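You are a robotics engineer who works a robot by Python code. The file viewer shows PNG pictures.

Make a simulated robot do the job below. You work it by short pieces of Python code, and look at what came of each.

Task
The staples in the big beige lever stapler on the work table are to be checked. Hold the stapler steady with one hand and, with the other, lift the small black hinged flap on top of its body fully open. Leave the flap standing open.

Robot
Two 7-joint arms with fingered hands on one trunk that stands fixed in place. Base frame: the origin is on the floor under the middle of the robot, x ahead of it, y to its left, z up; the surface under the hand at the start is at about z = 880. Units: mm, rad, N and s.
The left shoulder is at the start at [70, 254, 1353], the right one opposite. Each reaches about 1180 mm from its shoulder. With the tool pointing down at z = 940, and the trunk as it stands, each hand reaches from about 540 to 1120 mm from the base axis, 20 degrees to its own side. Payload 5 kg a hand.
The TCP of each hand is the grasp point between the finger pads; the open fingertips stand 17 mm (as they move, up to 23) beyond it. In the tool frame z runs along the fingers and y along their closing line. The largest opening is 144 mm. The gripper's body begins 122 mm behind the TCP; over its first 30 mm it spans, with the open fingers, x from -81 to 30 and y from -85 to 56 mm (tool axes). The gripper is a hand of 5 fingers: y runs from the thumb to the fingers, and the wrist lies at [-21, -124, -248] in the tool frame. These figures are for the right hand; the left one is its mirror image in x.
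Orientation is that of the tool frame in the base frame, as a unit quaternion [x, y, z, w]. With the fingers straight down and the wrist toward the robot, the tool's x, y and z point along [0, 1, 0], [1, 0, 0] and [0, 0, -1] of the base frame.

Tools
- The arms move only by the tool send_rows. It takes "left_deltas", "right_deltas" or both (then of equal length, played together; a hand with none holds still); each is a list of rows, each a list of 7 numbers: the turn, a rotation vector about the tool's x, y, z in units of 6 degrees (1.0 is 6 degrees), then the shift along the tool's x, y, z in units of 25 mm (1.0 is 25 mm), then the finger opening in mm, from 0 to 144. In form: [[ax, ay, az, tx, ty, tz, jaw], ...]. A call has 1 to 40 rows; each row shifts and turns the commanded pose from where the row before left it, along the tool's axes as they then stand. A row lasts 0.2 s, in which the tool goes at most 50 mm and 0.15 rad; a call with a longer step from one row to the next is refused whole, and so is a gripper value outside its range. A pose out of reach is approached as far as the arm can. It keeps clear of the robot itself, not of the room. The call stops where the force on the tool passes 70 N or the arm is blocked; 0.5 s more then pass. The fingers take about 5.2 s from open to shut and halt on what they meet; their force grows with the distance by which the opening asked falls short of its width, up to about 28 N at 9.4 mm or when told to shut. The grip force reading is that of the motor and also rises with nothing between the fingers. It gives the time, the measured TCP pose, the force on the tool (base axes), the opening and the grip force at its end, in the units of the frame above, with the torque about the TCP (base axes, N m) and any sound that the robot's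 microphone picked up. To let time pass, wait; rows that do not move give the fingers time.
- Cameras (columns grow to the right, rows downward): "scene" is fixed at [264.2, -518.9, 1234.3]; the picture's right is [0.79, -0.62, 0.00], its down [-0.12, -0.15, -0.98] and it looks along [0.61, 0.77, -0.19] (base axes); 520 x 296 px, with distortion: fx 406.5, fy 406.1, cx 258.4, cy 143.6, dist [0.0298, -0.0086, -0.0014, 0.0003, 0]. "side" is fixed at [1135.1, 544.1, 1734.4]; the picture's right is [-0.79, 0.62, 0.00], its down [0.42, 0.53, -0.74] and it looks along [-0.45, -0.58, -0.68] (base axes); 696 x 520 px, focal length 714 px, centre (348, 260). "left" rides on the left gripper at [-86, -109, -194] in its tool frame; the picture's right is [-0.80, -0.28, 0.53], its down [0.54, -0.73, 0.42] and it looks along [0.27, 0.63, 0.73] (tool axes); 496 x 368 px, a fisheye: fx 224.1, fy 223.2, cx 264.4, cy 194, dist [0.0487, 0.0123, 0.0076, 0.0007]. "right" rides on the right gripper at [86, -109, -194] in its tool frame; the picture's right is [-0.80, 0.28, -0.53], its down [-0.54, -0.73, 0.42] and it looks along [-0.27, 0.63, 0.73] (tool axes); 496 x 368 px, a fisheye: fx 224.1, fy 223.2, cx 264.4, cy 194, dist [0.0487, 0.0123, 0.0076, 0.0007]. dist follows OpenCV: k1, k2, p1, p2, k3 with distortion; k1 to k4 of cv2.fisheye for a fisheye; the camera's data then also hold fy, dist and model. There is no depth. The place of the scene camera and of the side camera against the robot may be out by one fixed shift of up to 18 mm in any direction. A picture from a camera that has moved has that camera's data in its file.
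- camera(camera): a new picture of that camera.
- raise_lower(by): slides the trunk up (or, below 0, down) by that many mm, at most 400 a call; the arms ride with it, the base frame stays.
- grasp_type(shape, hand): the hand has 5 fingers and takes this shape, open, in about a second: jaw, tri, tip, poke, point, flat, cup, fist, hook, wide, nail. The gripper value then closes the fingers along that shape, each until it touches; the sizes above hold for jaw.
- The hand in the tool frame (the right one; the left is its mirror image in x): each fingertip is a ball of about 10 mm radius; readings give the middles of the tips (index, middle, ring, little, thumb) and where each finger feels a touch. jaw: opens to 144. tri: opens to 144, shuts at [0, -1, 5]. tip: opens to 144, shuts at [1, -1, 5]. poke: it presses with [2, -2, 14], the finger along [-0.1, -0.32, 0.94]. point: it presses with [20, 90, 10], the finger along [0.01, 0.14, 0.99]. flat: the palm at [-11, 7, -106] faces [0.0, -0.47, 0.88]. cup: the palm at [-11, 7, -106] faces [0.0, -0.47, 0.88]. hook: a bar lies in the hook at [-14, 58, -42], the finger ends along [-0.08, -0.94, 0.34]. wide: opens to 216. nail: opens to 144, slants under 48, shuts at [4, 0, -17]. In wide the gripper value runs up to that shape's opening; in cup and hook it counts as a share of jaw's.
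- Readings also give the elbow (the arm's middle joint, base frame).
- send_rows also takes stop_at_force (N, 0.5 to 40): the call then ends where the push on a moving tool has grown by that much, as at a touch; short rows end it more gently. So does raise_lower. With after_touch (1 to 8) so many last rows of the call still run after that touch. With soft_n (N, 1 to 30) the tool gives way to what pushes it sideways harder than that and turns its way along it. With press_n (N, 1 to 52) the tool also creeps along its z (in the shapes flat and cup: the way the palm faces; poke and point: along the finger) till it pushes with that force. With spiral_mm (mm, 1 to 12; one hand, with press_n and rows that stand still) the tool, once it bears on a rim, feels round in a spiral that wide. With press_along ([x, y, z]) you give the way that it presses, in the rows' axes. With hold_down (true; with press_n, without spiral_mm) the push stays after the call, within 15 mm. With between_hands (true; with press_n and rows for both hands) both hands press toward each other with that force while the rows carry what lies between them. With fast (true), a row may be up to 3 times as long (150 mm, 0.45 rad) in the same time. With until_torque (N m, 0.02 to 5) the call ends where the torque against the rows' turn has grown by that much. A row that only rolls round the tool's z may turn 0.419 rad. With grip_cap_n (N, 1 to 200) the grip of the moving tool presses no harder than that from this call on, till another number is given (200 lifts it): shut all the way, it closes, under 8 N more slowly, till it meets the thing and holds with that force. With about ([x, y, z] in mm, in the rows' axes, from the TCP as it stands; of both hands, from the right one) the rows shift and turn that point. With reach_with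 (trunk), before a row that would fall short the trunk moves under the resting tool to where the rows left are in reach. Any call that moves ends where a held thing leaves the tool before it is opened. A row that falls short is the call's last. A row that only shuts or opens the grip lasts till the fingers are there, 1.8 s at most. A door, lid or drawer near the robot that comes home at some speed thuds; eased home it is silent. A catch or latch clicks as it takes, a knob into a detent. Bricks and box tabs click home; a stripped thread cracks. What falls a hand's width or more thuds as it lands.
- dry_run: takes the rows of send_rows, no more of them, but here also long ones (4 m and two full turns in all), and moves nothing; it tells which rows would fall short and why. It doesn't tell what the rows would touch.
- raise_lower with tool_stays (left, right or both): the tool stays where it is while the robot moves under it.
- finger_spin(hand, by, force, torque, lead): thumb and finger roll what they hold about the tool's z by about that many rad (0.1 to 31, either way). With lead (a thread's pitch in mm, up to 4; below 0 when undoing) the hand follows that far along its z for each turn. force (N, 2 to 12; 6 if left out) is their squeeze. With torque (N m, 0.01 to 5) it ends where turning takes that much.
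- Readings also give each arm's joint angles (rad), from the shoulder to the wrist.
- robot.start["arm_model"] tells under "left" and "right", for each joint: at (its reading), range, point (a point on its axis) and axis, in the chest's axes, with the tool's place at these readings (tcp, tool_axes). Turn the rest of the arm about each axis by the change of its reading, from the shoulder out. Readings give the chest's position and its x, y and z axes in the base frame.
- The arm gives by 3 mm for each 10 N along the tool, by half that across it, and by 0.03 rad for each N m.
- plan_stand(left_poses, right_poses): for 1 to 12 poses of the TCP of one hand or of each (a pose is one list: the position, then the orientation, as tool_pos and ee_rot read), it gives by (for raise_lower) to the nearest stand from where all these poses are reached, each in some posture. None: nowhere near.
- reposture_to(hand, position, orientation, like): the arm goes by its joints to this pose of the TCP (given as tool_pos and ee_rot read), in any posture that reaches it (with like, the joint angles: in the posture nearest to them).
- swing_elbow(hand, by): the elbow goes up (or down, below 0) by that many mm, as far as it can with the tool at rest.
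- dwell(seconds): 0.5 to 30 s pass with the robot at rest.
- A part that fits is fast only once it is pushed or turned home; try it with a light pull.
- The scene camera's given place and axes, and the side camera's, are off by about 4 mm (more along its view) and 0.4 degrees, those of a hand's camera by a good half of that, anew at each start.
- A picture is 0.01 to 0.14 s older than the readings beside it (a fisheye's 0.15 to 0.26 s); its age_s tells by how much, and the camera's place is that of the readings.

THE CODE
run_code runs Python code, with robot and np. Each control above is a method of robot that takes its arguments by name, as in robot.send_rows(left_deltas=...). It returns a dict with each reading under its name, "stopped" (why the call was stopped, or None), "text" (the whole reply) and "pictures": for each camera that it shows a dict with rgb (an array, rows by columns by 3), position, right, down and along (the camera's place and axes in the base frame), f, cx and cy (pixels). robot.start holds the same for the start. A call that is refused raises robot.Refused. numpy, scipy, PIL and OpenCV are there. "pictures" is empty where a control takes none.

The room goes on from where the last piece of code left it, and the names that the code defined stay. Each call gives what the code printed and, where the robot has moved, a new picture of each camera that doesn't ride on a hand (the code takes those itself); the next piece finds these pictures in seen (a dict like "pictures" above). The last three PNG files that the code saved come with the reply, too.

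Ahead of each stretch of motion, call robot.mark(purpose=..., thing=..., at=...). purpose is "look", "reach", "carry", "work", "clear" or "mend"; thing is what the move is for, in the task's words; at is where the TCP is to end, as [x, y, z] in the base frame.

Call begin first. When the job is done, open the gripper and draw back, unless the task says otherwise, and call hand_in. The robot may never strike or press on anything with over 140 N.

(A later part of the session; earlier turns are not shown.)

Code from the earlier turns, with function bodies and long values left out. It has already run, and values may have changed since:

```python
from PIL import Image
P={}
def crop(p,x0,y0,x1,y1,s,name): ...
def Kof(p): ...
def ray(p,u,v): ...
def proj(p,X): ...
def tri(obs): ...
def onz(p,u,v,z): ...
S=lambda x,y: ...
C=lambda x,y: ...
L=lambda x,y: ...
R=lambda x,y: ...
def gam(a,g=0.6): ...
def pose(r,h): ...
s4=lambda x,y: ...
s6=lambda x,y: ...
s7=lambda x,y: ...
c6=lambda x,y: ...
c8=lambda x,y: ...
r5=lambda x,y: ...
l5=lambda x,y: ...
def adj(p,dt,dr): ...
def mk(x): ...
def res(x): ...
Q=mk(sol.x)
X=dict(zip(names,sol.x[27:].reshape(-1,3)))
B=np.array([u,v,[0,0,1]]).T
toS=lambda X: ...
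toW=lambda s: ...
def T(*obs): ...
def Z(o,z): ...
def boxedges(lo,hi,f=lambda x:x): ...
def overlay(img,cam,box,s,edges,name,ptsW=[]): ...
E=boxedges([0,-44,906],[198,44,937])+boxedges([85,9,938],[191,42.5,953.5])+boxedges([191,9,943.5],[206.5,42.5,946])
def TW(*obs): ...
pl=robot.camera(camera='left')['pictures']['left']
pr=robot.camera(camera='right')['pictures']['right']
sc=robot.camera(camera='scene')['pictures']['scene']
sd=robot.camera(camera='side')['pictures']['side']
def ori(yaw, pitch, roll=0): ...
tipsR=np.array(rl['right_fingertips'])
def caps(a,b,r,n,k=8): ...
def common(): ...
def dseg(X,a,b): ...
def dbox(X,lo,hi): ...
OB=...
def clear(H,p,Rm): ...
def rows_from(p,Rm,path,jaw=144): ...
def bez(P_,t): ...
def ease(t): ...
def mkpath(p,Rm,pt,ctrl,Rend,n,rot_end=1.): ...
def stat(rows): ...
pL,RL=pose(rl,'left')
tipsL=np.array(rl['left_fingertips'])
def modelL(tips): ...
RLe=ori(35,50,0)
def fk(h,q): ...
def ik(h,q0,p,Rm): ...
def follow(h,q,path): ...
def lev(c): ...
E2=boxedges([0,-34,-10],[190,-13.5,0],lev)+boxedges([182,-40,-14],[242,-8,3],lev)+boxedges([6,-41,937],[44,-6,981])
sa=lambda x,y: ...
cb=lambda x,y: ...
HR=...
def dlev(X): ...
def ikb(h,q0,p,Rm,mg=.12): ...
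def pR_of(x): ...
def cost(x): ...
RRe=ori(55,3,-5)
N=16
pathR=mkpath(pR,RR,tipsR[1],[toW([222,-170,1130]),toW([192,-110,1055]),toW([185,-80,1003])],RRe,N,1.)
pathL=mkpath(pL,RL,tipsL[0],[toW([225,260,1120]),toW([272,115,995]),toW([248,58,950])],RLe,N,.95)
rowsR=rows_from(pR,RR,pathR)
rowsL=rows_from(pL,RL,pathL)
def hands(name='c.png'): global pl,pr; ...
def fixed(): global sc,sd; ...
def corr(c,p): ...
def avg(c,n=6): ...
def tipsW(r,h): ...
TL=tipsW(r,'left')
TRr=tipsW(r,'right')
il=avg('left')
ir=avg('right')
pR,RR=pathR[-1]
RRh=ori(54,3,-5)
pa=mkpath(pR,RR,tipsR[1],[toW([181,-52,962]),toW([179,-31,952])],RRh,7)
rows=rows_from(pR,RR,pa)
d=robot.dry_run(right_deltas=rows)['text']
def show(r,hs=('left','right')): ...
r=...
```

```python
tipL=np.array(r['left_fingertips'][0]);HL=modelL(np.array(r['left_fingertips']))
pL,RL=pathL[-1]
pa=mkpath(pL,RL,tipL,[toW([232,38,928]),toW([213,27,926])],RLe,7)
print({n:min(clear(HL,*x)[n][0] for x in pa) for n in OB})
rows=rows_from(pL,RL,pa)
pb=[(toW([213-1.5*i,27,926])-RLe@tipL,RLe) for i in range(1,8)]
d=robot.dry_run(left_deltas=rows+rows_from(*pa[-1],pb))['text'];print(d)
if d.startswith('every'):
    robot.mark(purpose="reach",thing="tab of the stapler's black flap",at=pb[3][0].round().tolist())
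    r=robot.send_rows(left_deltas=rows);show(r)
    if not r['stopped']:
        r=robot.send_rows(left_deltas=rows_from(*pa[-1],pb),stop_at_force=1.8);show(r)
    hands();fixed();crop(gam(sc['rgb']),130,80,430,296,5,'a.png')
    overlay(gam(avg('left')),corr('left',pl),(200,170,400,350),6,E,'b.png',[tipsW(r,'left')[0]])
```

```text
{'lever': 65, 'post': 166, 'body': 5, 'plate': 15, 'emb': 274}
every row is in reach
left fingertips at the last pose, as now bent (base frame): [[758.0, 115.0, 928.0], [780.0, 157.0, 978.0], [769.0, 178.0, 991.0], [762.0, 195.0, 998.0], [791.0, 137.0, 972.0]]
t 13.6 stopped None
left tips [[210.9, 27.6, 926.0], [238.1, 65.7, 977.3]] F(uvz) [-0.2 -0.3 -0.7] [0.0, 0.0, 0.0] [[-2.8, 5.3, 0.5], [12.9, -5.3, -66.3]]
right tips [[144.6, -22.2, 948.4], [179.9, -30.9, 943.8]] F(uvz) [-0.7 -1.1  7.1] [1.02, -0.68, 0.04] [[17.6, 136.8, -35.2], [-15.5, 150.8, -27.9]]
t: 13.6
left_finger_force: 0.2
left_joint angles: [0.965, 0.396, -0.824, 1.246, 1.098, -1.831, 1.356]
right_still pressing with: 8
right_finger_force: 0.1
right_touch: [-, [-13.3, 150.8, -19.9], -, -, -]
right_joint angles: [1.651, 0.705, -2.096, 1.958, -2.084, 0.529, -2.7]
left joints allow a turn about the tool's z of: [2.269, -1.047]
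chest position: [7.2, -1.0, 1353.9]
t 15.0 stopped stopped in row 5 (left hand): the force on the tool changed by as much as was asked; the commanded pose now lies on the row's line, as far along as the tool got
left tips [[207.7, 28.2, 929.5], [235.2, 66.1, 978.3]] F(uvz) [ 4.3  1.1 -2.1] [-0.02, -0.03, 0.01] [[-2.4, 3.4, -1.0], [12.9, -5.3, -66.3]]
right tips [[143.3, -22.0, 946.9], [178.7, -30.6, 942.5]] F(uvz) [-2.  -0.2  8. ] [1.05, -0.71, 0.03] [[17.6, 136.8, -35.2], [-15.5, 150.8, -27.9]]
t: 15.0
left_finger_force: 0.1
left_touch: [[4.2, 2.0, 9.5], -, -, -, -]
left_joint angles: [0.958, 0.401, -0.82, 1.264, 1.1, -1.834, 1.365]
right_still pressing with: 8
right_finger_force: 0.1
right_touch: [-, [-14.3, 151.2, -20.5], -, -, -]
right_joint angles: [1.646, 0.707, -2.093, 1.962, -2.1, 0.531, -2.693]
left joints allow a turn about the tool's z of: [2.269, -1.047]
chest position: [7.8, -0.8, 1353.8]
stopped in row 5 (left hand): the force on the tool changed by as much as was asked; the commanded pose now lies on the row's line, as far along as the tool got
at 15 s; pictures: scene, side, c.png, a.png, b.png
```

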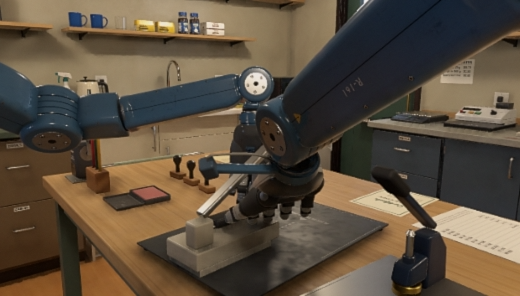

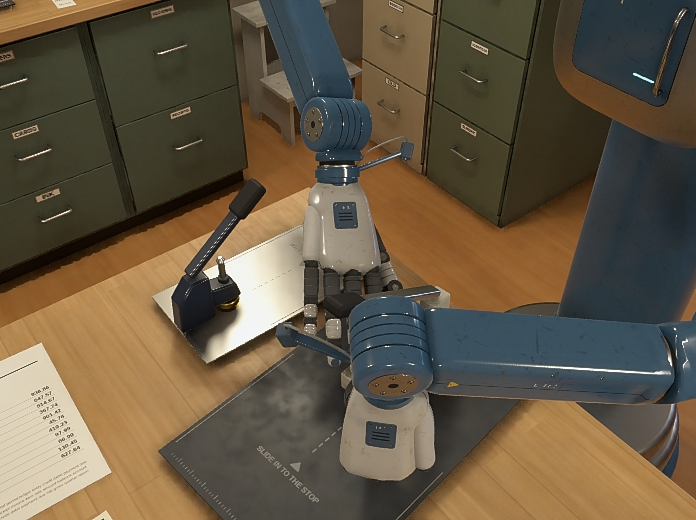

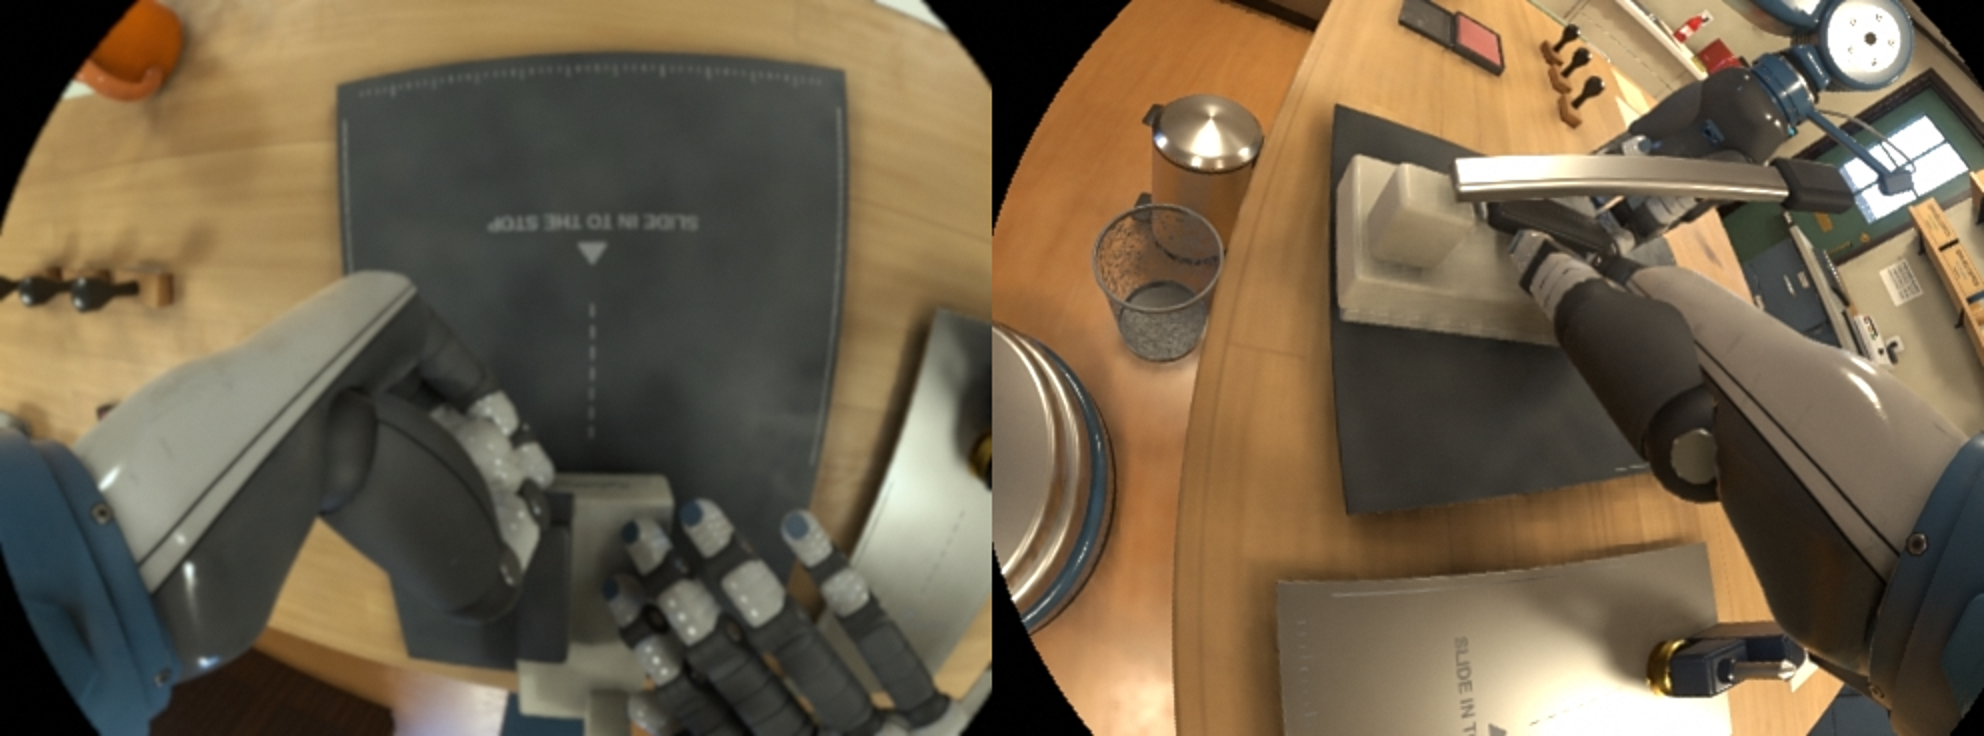

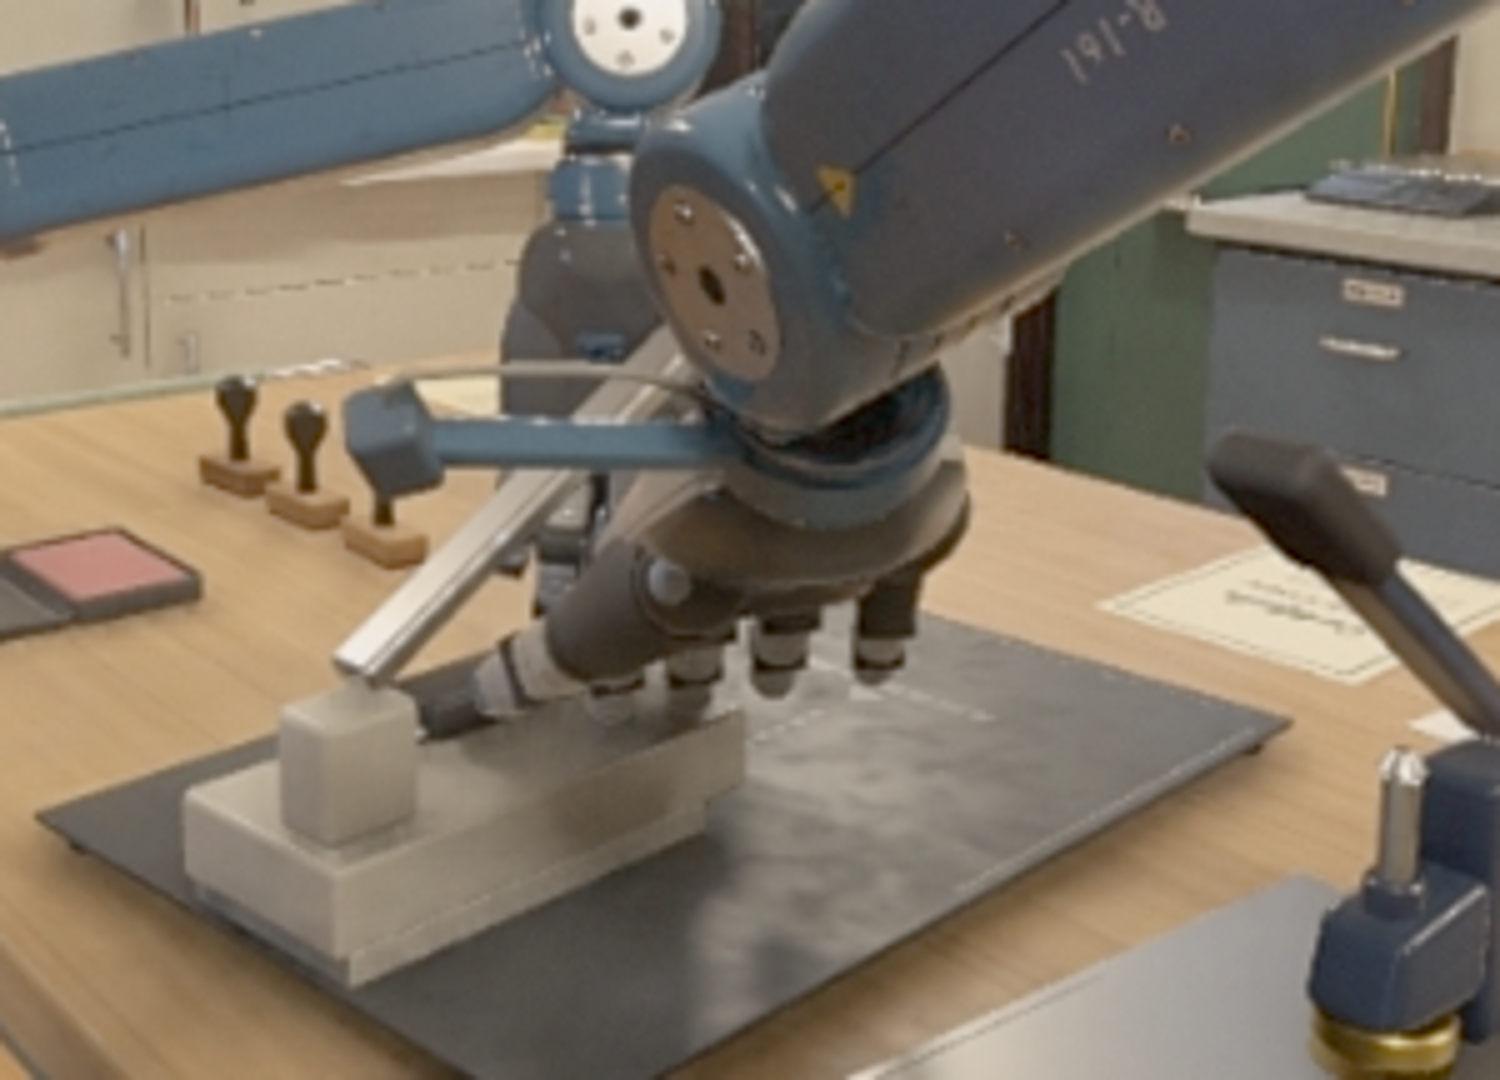

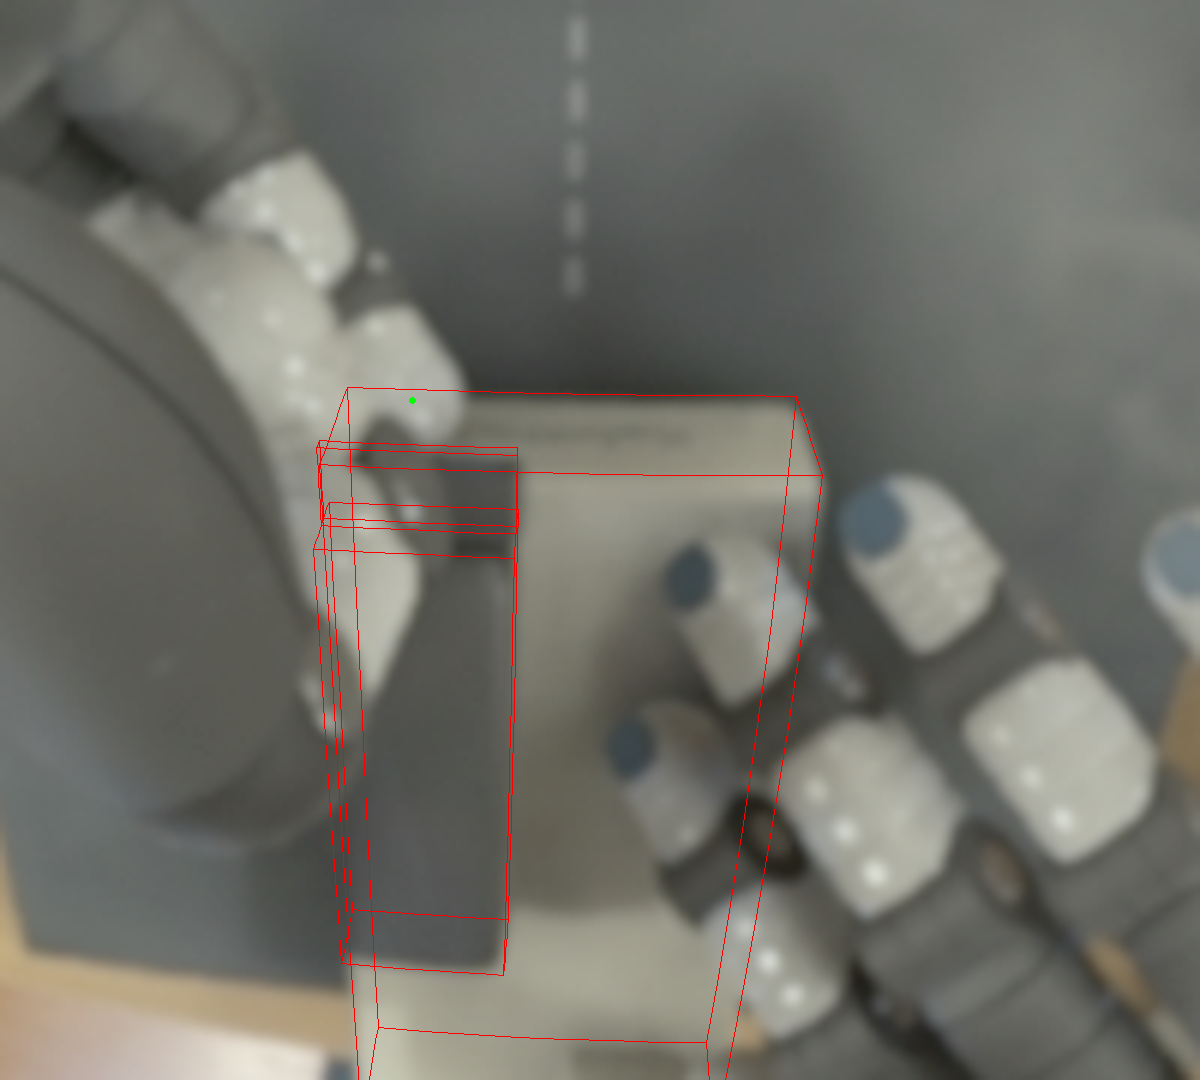

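```python
pm,Rm=pose(r,'left');cur=toS(pm+Rm@tipL);print(cur)
HG=np.array([84,941.])
def arcpt(a,R_=109,vv=27): return [HG[0]+R_*np.cos(np.radians(a)),vv,HG[1]+R_*np.sin(np.radians(a))]
way=[[207.3,27.5,930],[207.3,27.5,934],[207,27.5,938],[206,27,942],[204,27,946],[201,27,950],[197,27,954],arcpt(9.5,111),arcpt(13,110),arcpt(17),arcpt(21),arcpt(25),arcpt(29)]
def tiprows(cur,way,Rq=None):
    return rows_from(toW(cur)-RLe@tipL,RLe,[(toW(w)-RLe@tipL,RLe) for w in way])
robot.mark(purpose="work",thing="lift the stapler's black flap open",at=(toW(way[-1])-RLe@tipL).round().tolist())
r=robot.send_rows(left_deltas=tiprows(cur,way),stop_at_force=14);show(r);cur=way[-1]
hands();fixed();crop(gam(sc['rgb']),130,80,430,296,5,'a.png');crop(gam(avg('right')),180,20,420,180,6,'b.png')
```

```text
[208.  28. 927.]
t 18.7 stopped None
left tips [[179.2, 23.2, 1003.6], [207.8, 64.9, 1044.7]] F(uvz) [-0.4  0.1  0.6] [0.0, -0.01, 0.0] [[-4.4, -3.9, -4.2], [13.4, -4.6, -66.9]]
right tips [[143.3, -21.7, 947.5], [178.1, -31.1, 941.9]] F(uvz) [-0.5 -0.   8.5] [1.08, -0.72, -0.01] [[17.6, 136.8, -35.2], [-15.3, 149.8, -26.6]]
t: 18.7
left_finger_force: 0.0
left_joint angles: [1.098, 0.52, -1.011, 1.415, 1.335, -1.801, 1.524]
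right_still pressing with: 8
right_finger_force: 0.0
right_touch: [-, [-14.7, 149.9, -19.9], -, -, -]
right_joint angles: [1.646, 0.707, -2.091, 1.96, -2.1, 0.529, -2.693]
left joints allow a turn about the tool's z of: [2.618, -1.222]
chest position: [7.2, -0.6, 1353.5]
at 19 s; pictures: scene, side, c.png, a.png, b.png
```

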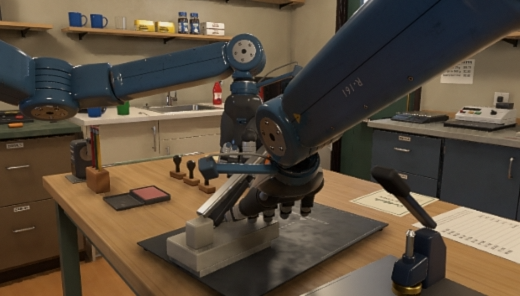

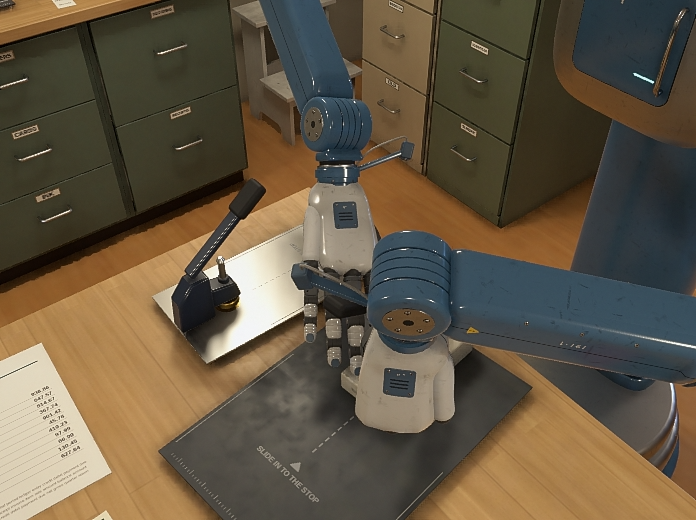

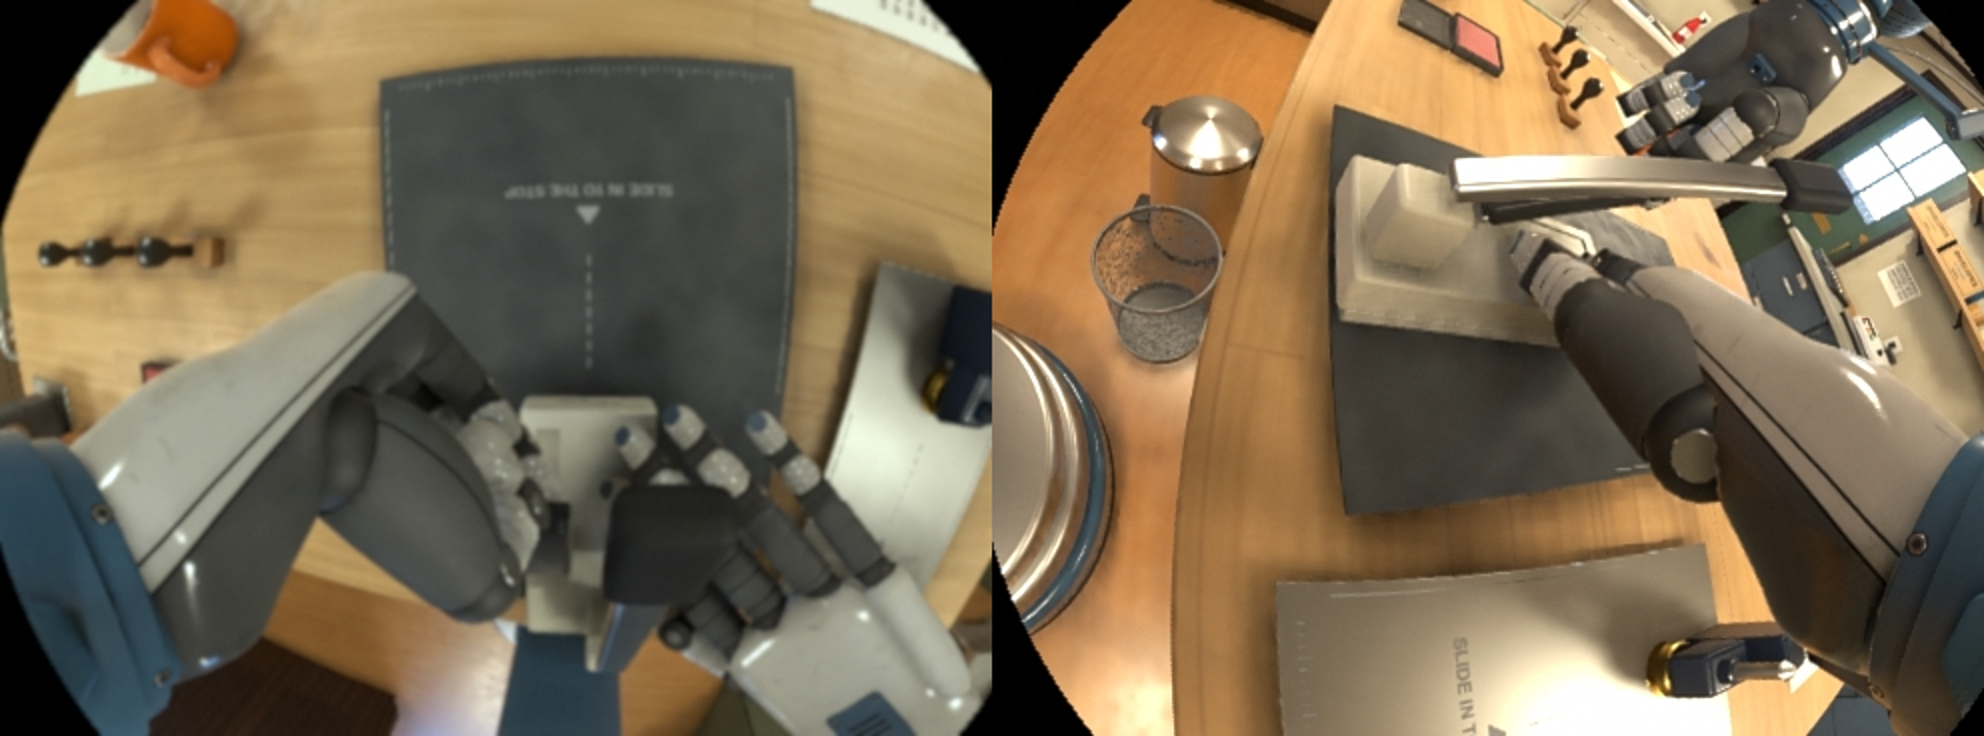

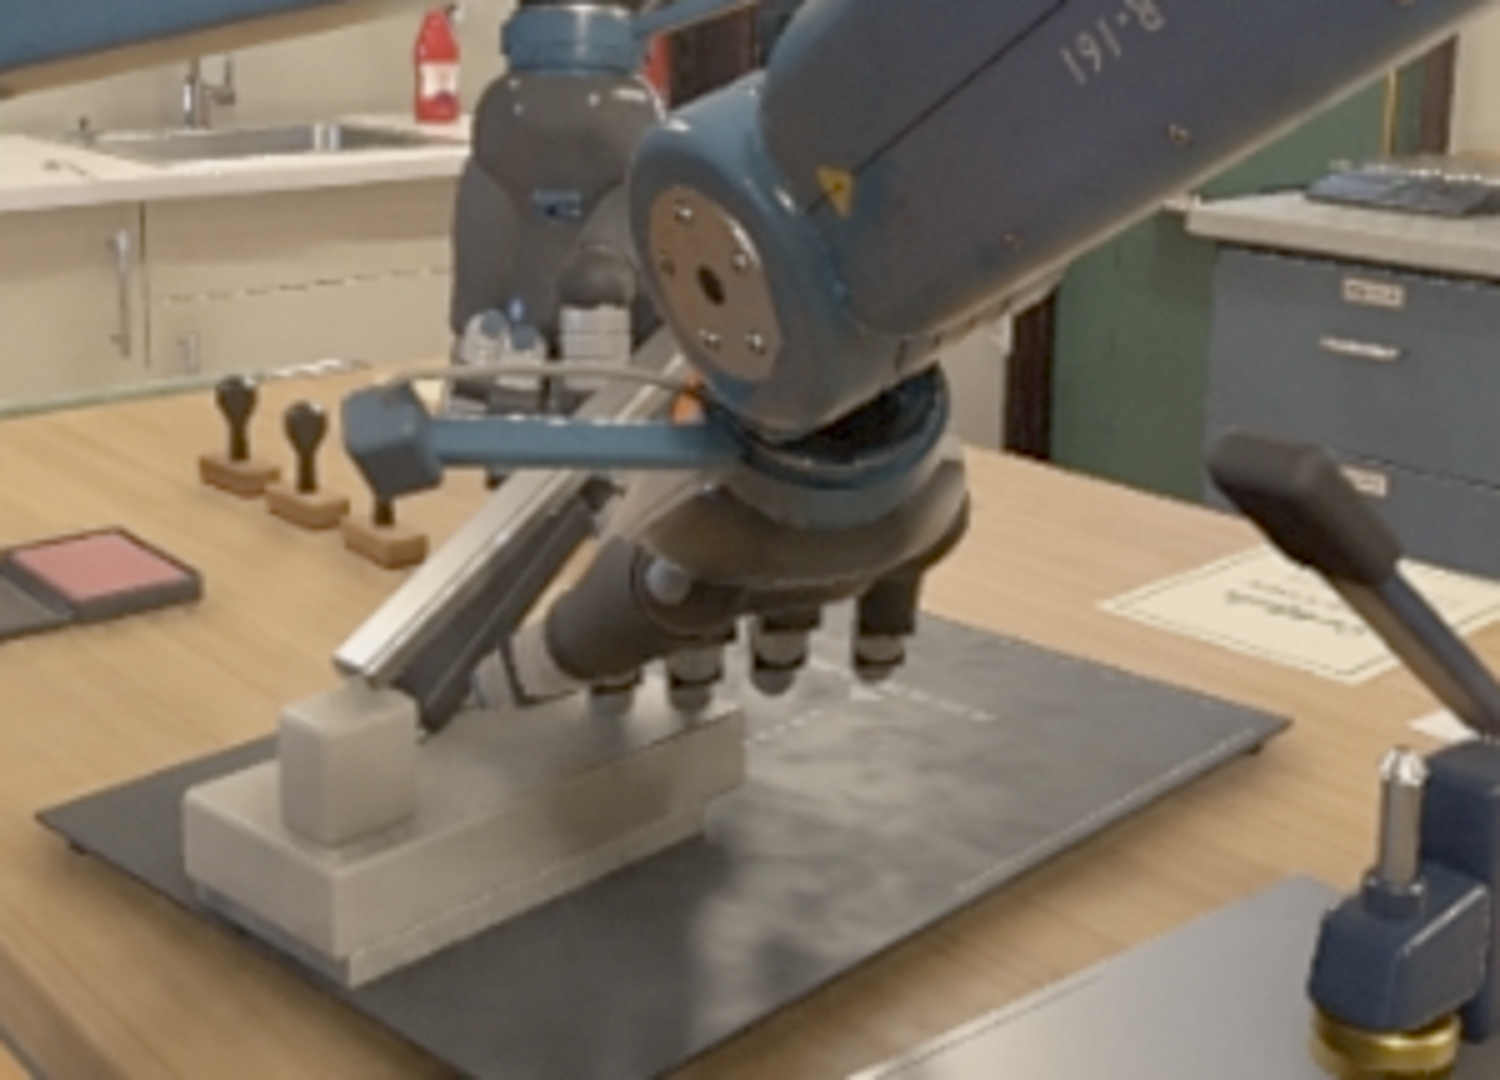

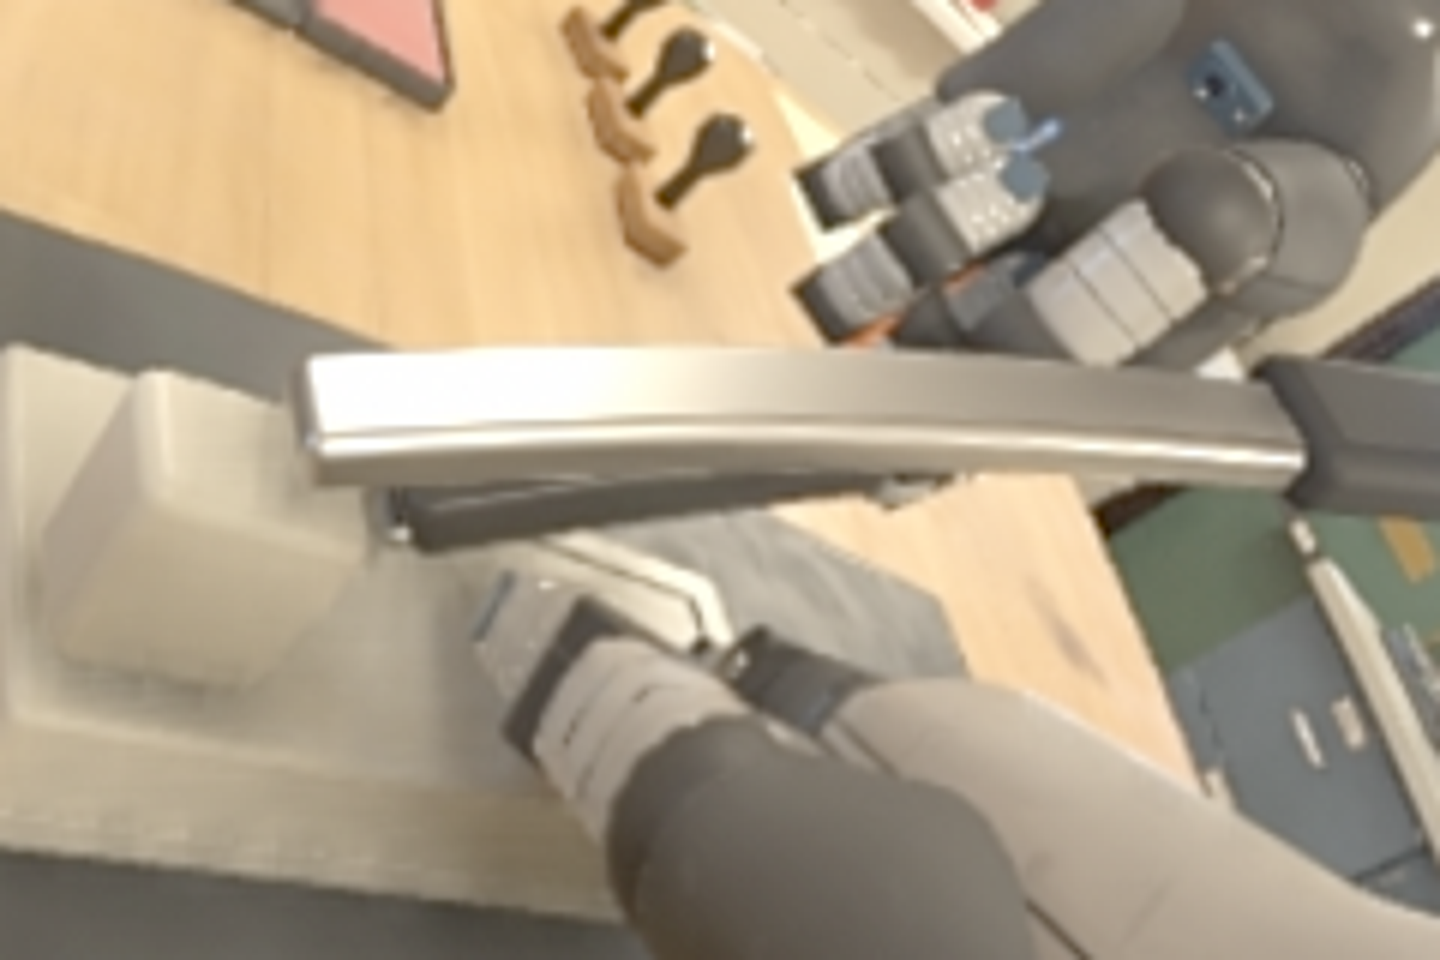

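```python
tipL=np.array(r['left_fingertips'][0]);HL=modelL(np.array(r['left_fingertips']))
cur=toS(tipsW(r,'left')[0])
w1=[arcpt(37,111,25),arcpt(42,108,27)]+[arcpt(a,106,27) for a in (48,54,60,65,70)]
w2=[arcpt(a,106,27) for a in np.arange(72.5,113,2.5)]
for w in w1+w2[::4]: print(np.round(w),clear(HL,toW(w)-RLe@tipL,RLe)['lever'])
ok=min(clear(HL,toW(w)-RLe@tipL,RLe)['lever'][0] for w in w1+w2)>12
d=robot.dry_run(left_deltas=tiprows(cur,w1+w2))['text'];print(d)
if ok and d.startswith('every'):
    robot.mark(purpose="work",thing="lift the stapler's black flap fully open",at=(toW(w2[-1])-RLe@tipL).round().tolist())
    r=robot.send_rows(left_deltas=tiprows(cur,w1));show(r)
    if not r['stopped'] and np.linalg.norm(r['left_contact_force'])<3:
        r=robot.send_rows(left_deltas=tiprows(w1[-1],w2),stop_at_force=2);show(r)
    hands();fixed();crop(gam(sc['rgb']),130,80,430,296,5,'a.png');crop(gam(avg('right')),160,0,400,160,6,'b.png')
```

```text
[ 173.   25. 1008.] (48, 'thumb')
[ 164.   27. 1013.] (48, 'thumb')
[ 155.   27. 1020.] (43, 'f0')
[ 146.   27. 1027.] (37, 'f0')
[ 137.   27. 1033.] (32, 'f0')
[ 129.   27. 1037.] (31, 'f0')
[ 120.   27. 1041.] (30, 'f0')
[ 116.   27. 1042.] (30, 'f0')
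[  98.   27. 1046.] (31, 'f0')
[  79.   27. 1047.] (34, 'f0')
[  61.   27. 1044.] (37, 'f0')
[  43.   27. 1039.] (39, 'f0')
every row is in reach
left fingertips at the last pose, as now bent (base frame): [[601.0, 93.0, 1039.0], [624.0, 139.0, 1080.0], [612.0, 159.0, 1093.0], [605.0, 176.0, 1099.0], [634.0, 118.0, 1074.0]]
t 21.3 stopped None
left tips [[121.3, 27.2, 1032.4], [147.7, 64.2, 1082.9]] F(uvz) [0.2 0.2 0.3] [-0.05, 0.04, 0.0] [[-2.7, 5.5, -1.2], [12.6, -5.4, -66.5]]
right tips [[143.4, -21.7, 947.4], [178.9, -29.8, 943.6]] F(uvz) [-0.6 -0.8  7.8] [1.0, -0.66, 0.01] [[17.6, 136.8, -35.2], [-15.3, 151.2, -28.4]]
t: 21.3
left_finger_force: 0.0
left_joint angles: [1.164, 0.628, -1.112, 1.634, 1.475, -1.768, 1.686]
right_still pressing with: 8
right_finger_force: 0.1
right_touch: [-, [-14.0, 151.0, -19.6], -, -, -]
right_joint angles: [1.646, 0.705, -2.093, 1.96, -2.1, 0.529, -2.693]
left joints allow a turn about the tool's z of: [2.967, -1.571]
chest position: [7.8, 0.4, 1355.1]
t 23.4 stopped stopped in row 8 (left hand): the force on the tool changed by as much as was asked; the commanded pose now lies on the row's line, as far along as the tool got
left tips [[95.4, 25.5, 1046.9], [124.8, 67.6, 1087.7]] F(uvz) [ 4.9 -0.1 -2.4] [-0.01, 0.04, 0.01] [[-4.8, -5.5, -3.8], [12.7, -5.4, -67.0]]
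right tips [[143.5, -21.8, 947.3], [179.0, -29.9, 943.5]] F(uvz) [-0.6  0.1  7.6] [1.03, -0.7, -0.04] [[17.6, 136.8, -35.2], [-15.3, 151.2, -28.4]]
t: 23.4
left_finger_force: 0.0
left_touch: [[1.0, -8.0, 0.0], -, -, -, -]
left_joint angles: [1.148, 0.66, -1.101, 1.716, 1.485, -1.773, 1.738]
right_still pressing with: 8
right_finger_force: 0.0
right_touch: [-, [-13.8, 151.4, -19.9], -, -, -]
right_joint angles: [1.646, 0.707, -2.091, 1.962, -2.101, 0.529, -2.691]
left joints allow a turn about the tool's z of: [3.142, -1.745]
chest position: [8.5, 0.6, 1354.9]
stopped in row 8 (left hand): the force on the tool changed by as much as was asked; the commanded pose now lies on the row's line, as far along as the tool got
at 23 s; pictures: scene, side, c.png, a.png, b.png
```

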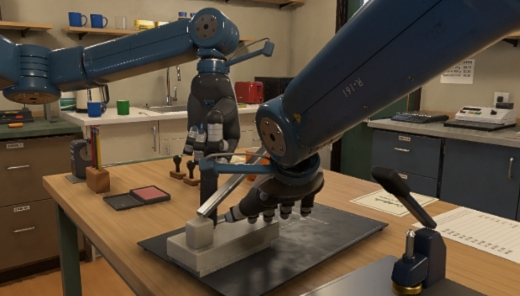

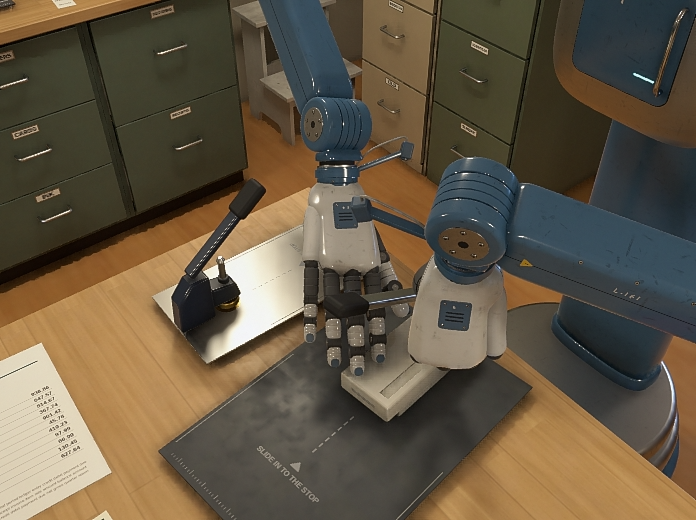

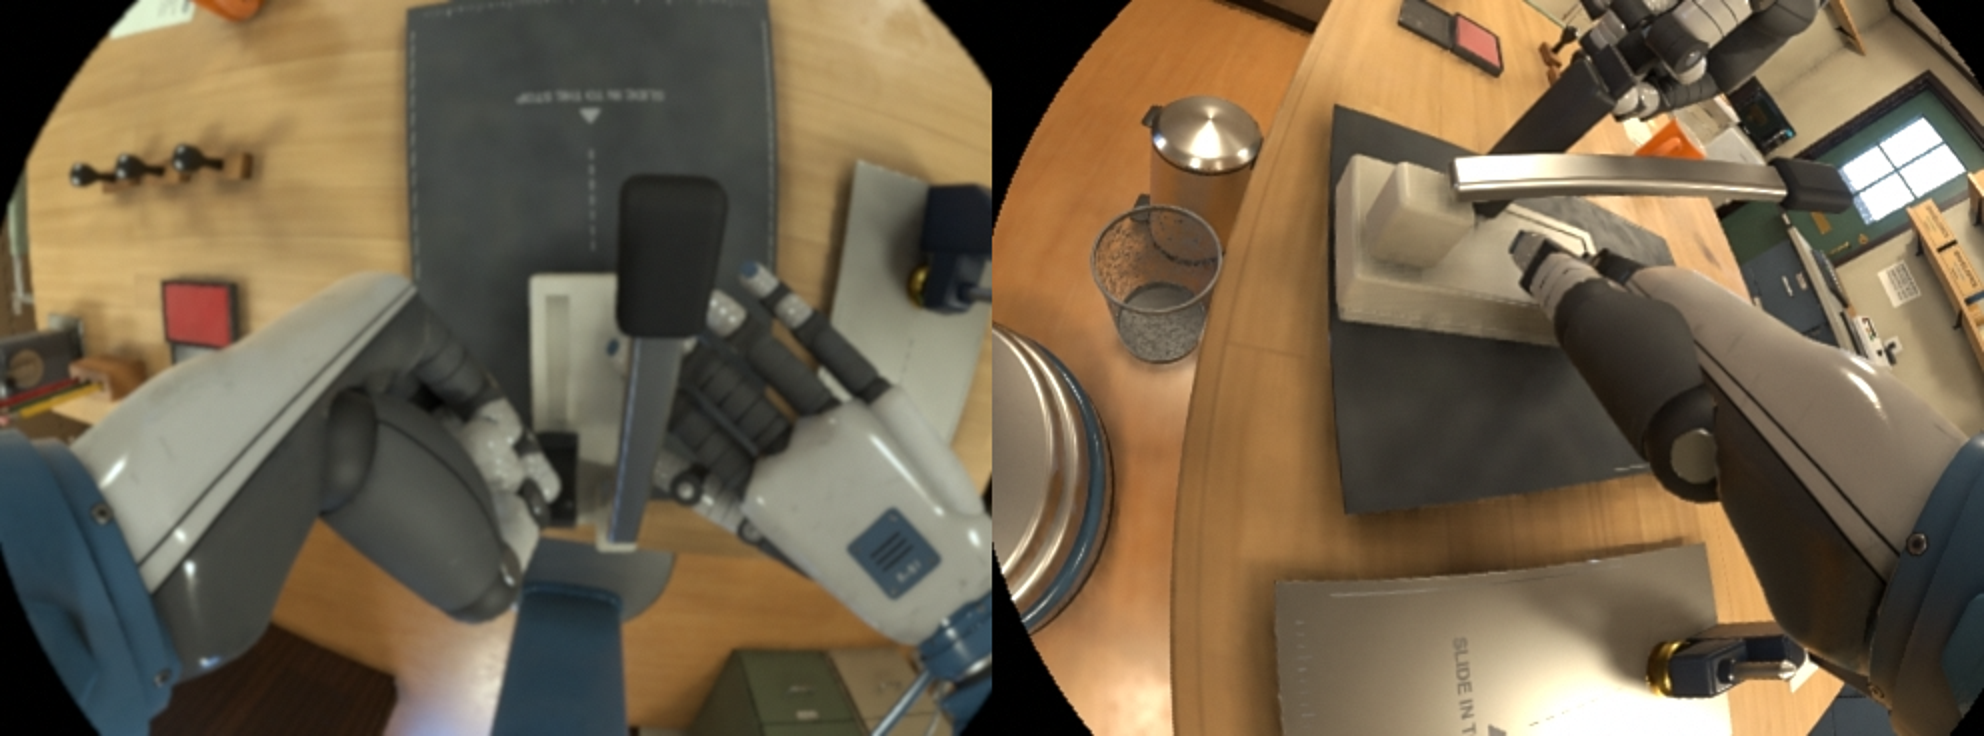

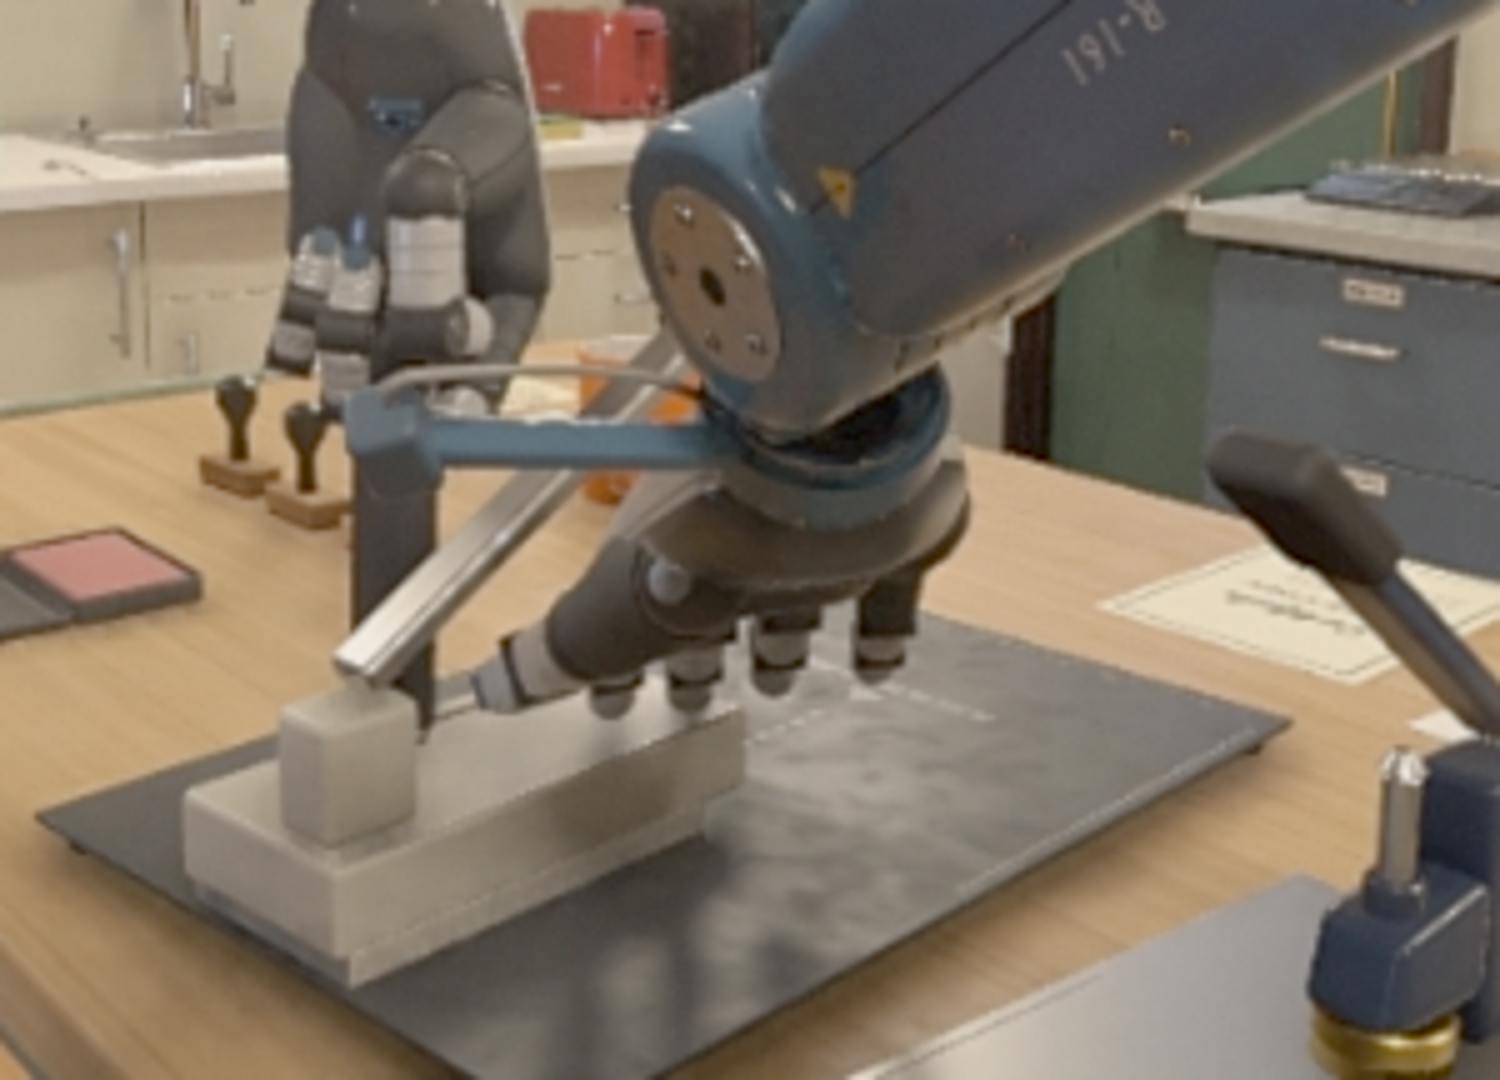

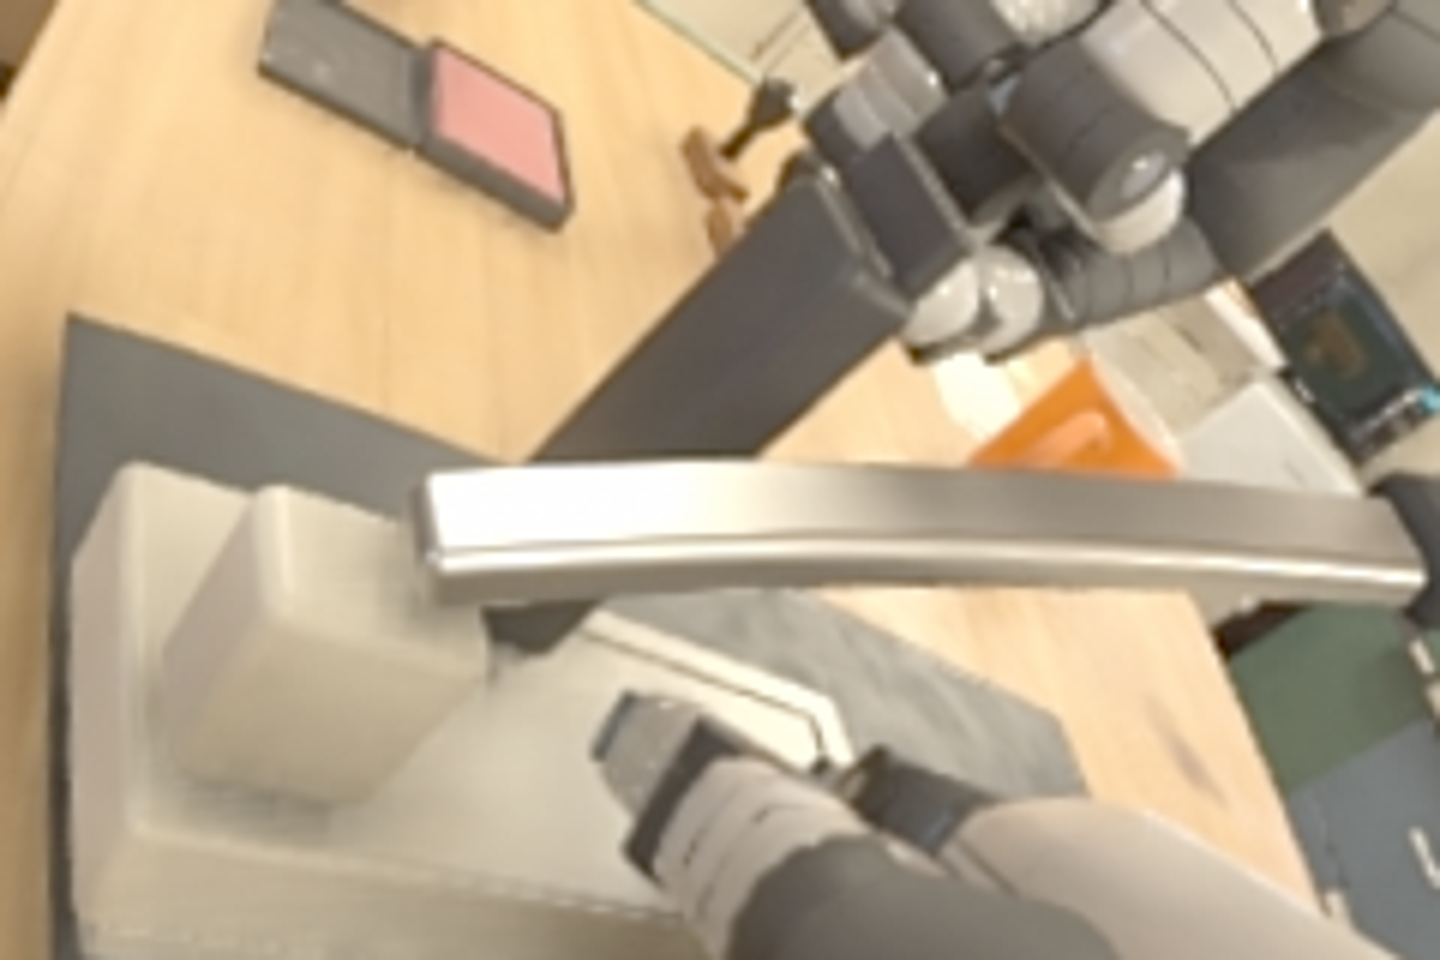

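```python
def flapE(a):
    a=np.radians(a)
    f=lambda c:np.array([HG[0]+(c[0]-HG[0])*np.cos(a)-(c[2]-HG[1])*np.sin(a),c[1],HG[1]+(c[0]-HG[0])*np.sin(a)+(c[2]-HG[1])*np.cos(a)])
    return boxedges([85,9.5,940],[190,42,953],f)+boxedges([190,9.5,943.5],[206,42,946],f)
before=avg('right');sc_before=sc['rgb']
tipL=np.array(r['left_fingertips'][0]);cur=toS(tipsW(r,'left')[0])
way=[cur+np.array(x) for x in ([3,0,0],[9,1,0],[17,4,0],[25,9,1])]
robot.mark(purpose="clear",thing="stapler's black flap",at=(toW(way[-1])-RLe@tipL).round().tolist())
r=robot.send_rows(left_deltas=tiprows(cur,way));show(r)
hands();fixed();after=avg('right')
crop(np.vstack([gam(before)[0:120,200:380],gam(after)[0:120,200:380]]),0,0,180,240,6,'a.png')
overlay(gam(sc['rgb']),Q['scene'],(150,120,300,280),7,flapE(90),'b.png')
```

```text
t 24.7 stopped None
left tips [[119.7, 38.1, 1040.3], [146.5, 75.8, 1090.8]] F(uvz) [-1.2 -0.2  0. ] [-0.02, -0.05, -0.02] [[-2.5, 5.2, 0.3], [13.1, -5.3, -65.5]]
right tips [[143.5, -21.6, 947.1], [177.7, -30.6, 942.7]] F(uvz) [-0.8  0.7  8.8] [0.98, -0.64, 0.0] [[17.6, 136.8, -35.2], [-14.8, 149.8, -27.9]]
t: 24.7
left_finger_force: 0.1
left_joint angles: [1.164, 0.648, -1.098, 1.646, 1.484, -1.782, 1.679]
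right_still pressing with: 8
right_finger_force: 0.0
right_touch: [-, [-15.1, 151.0, -20.5], -, -, -]
right_joint angles: [1.646, 0.705, -2.093, 1.958, -2.098, 0.529, -2.695]
left joints allow a turn about the tool's z of: [2.967, -1.571]
chest position: [6.9, -0.1, 1354.1]
at 25 s; pictures: scene, side, c.png, a.png, b.png
```

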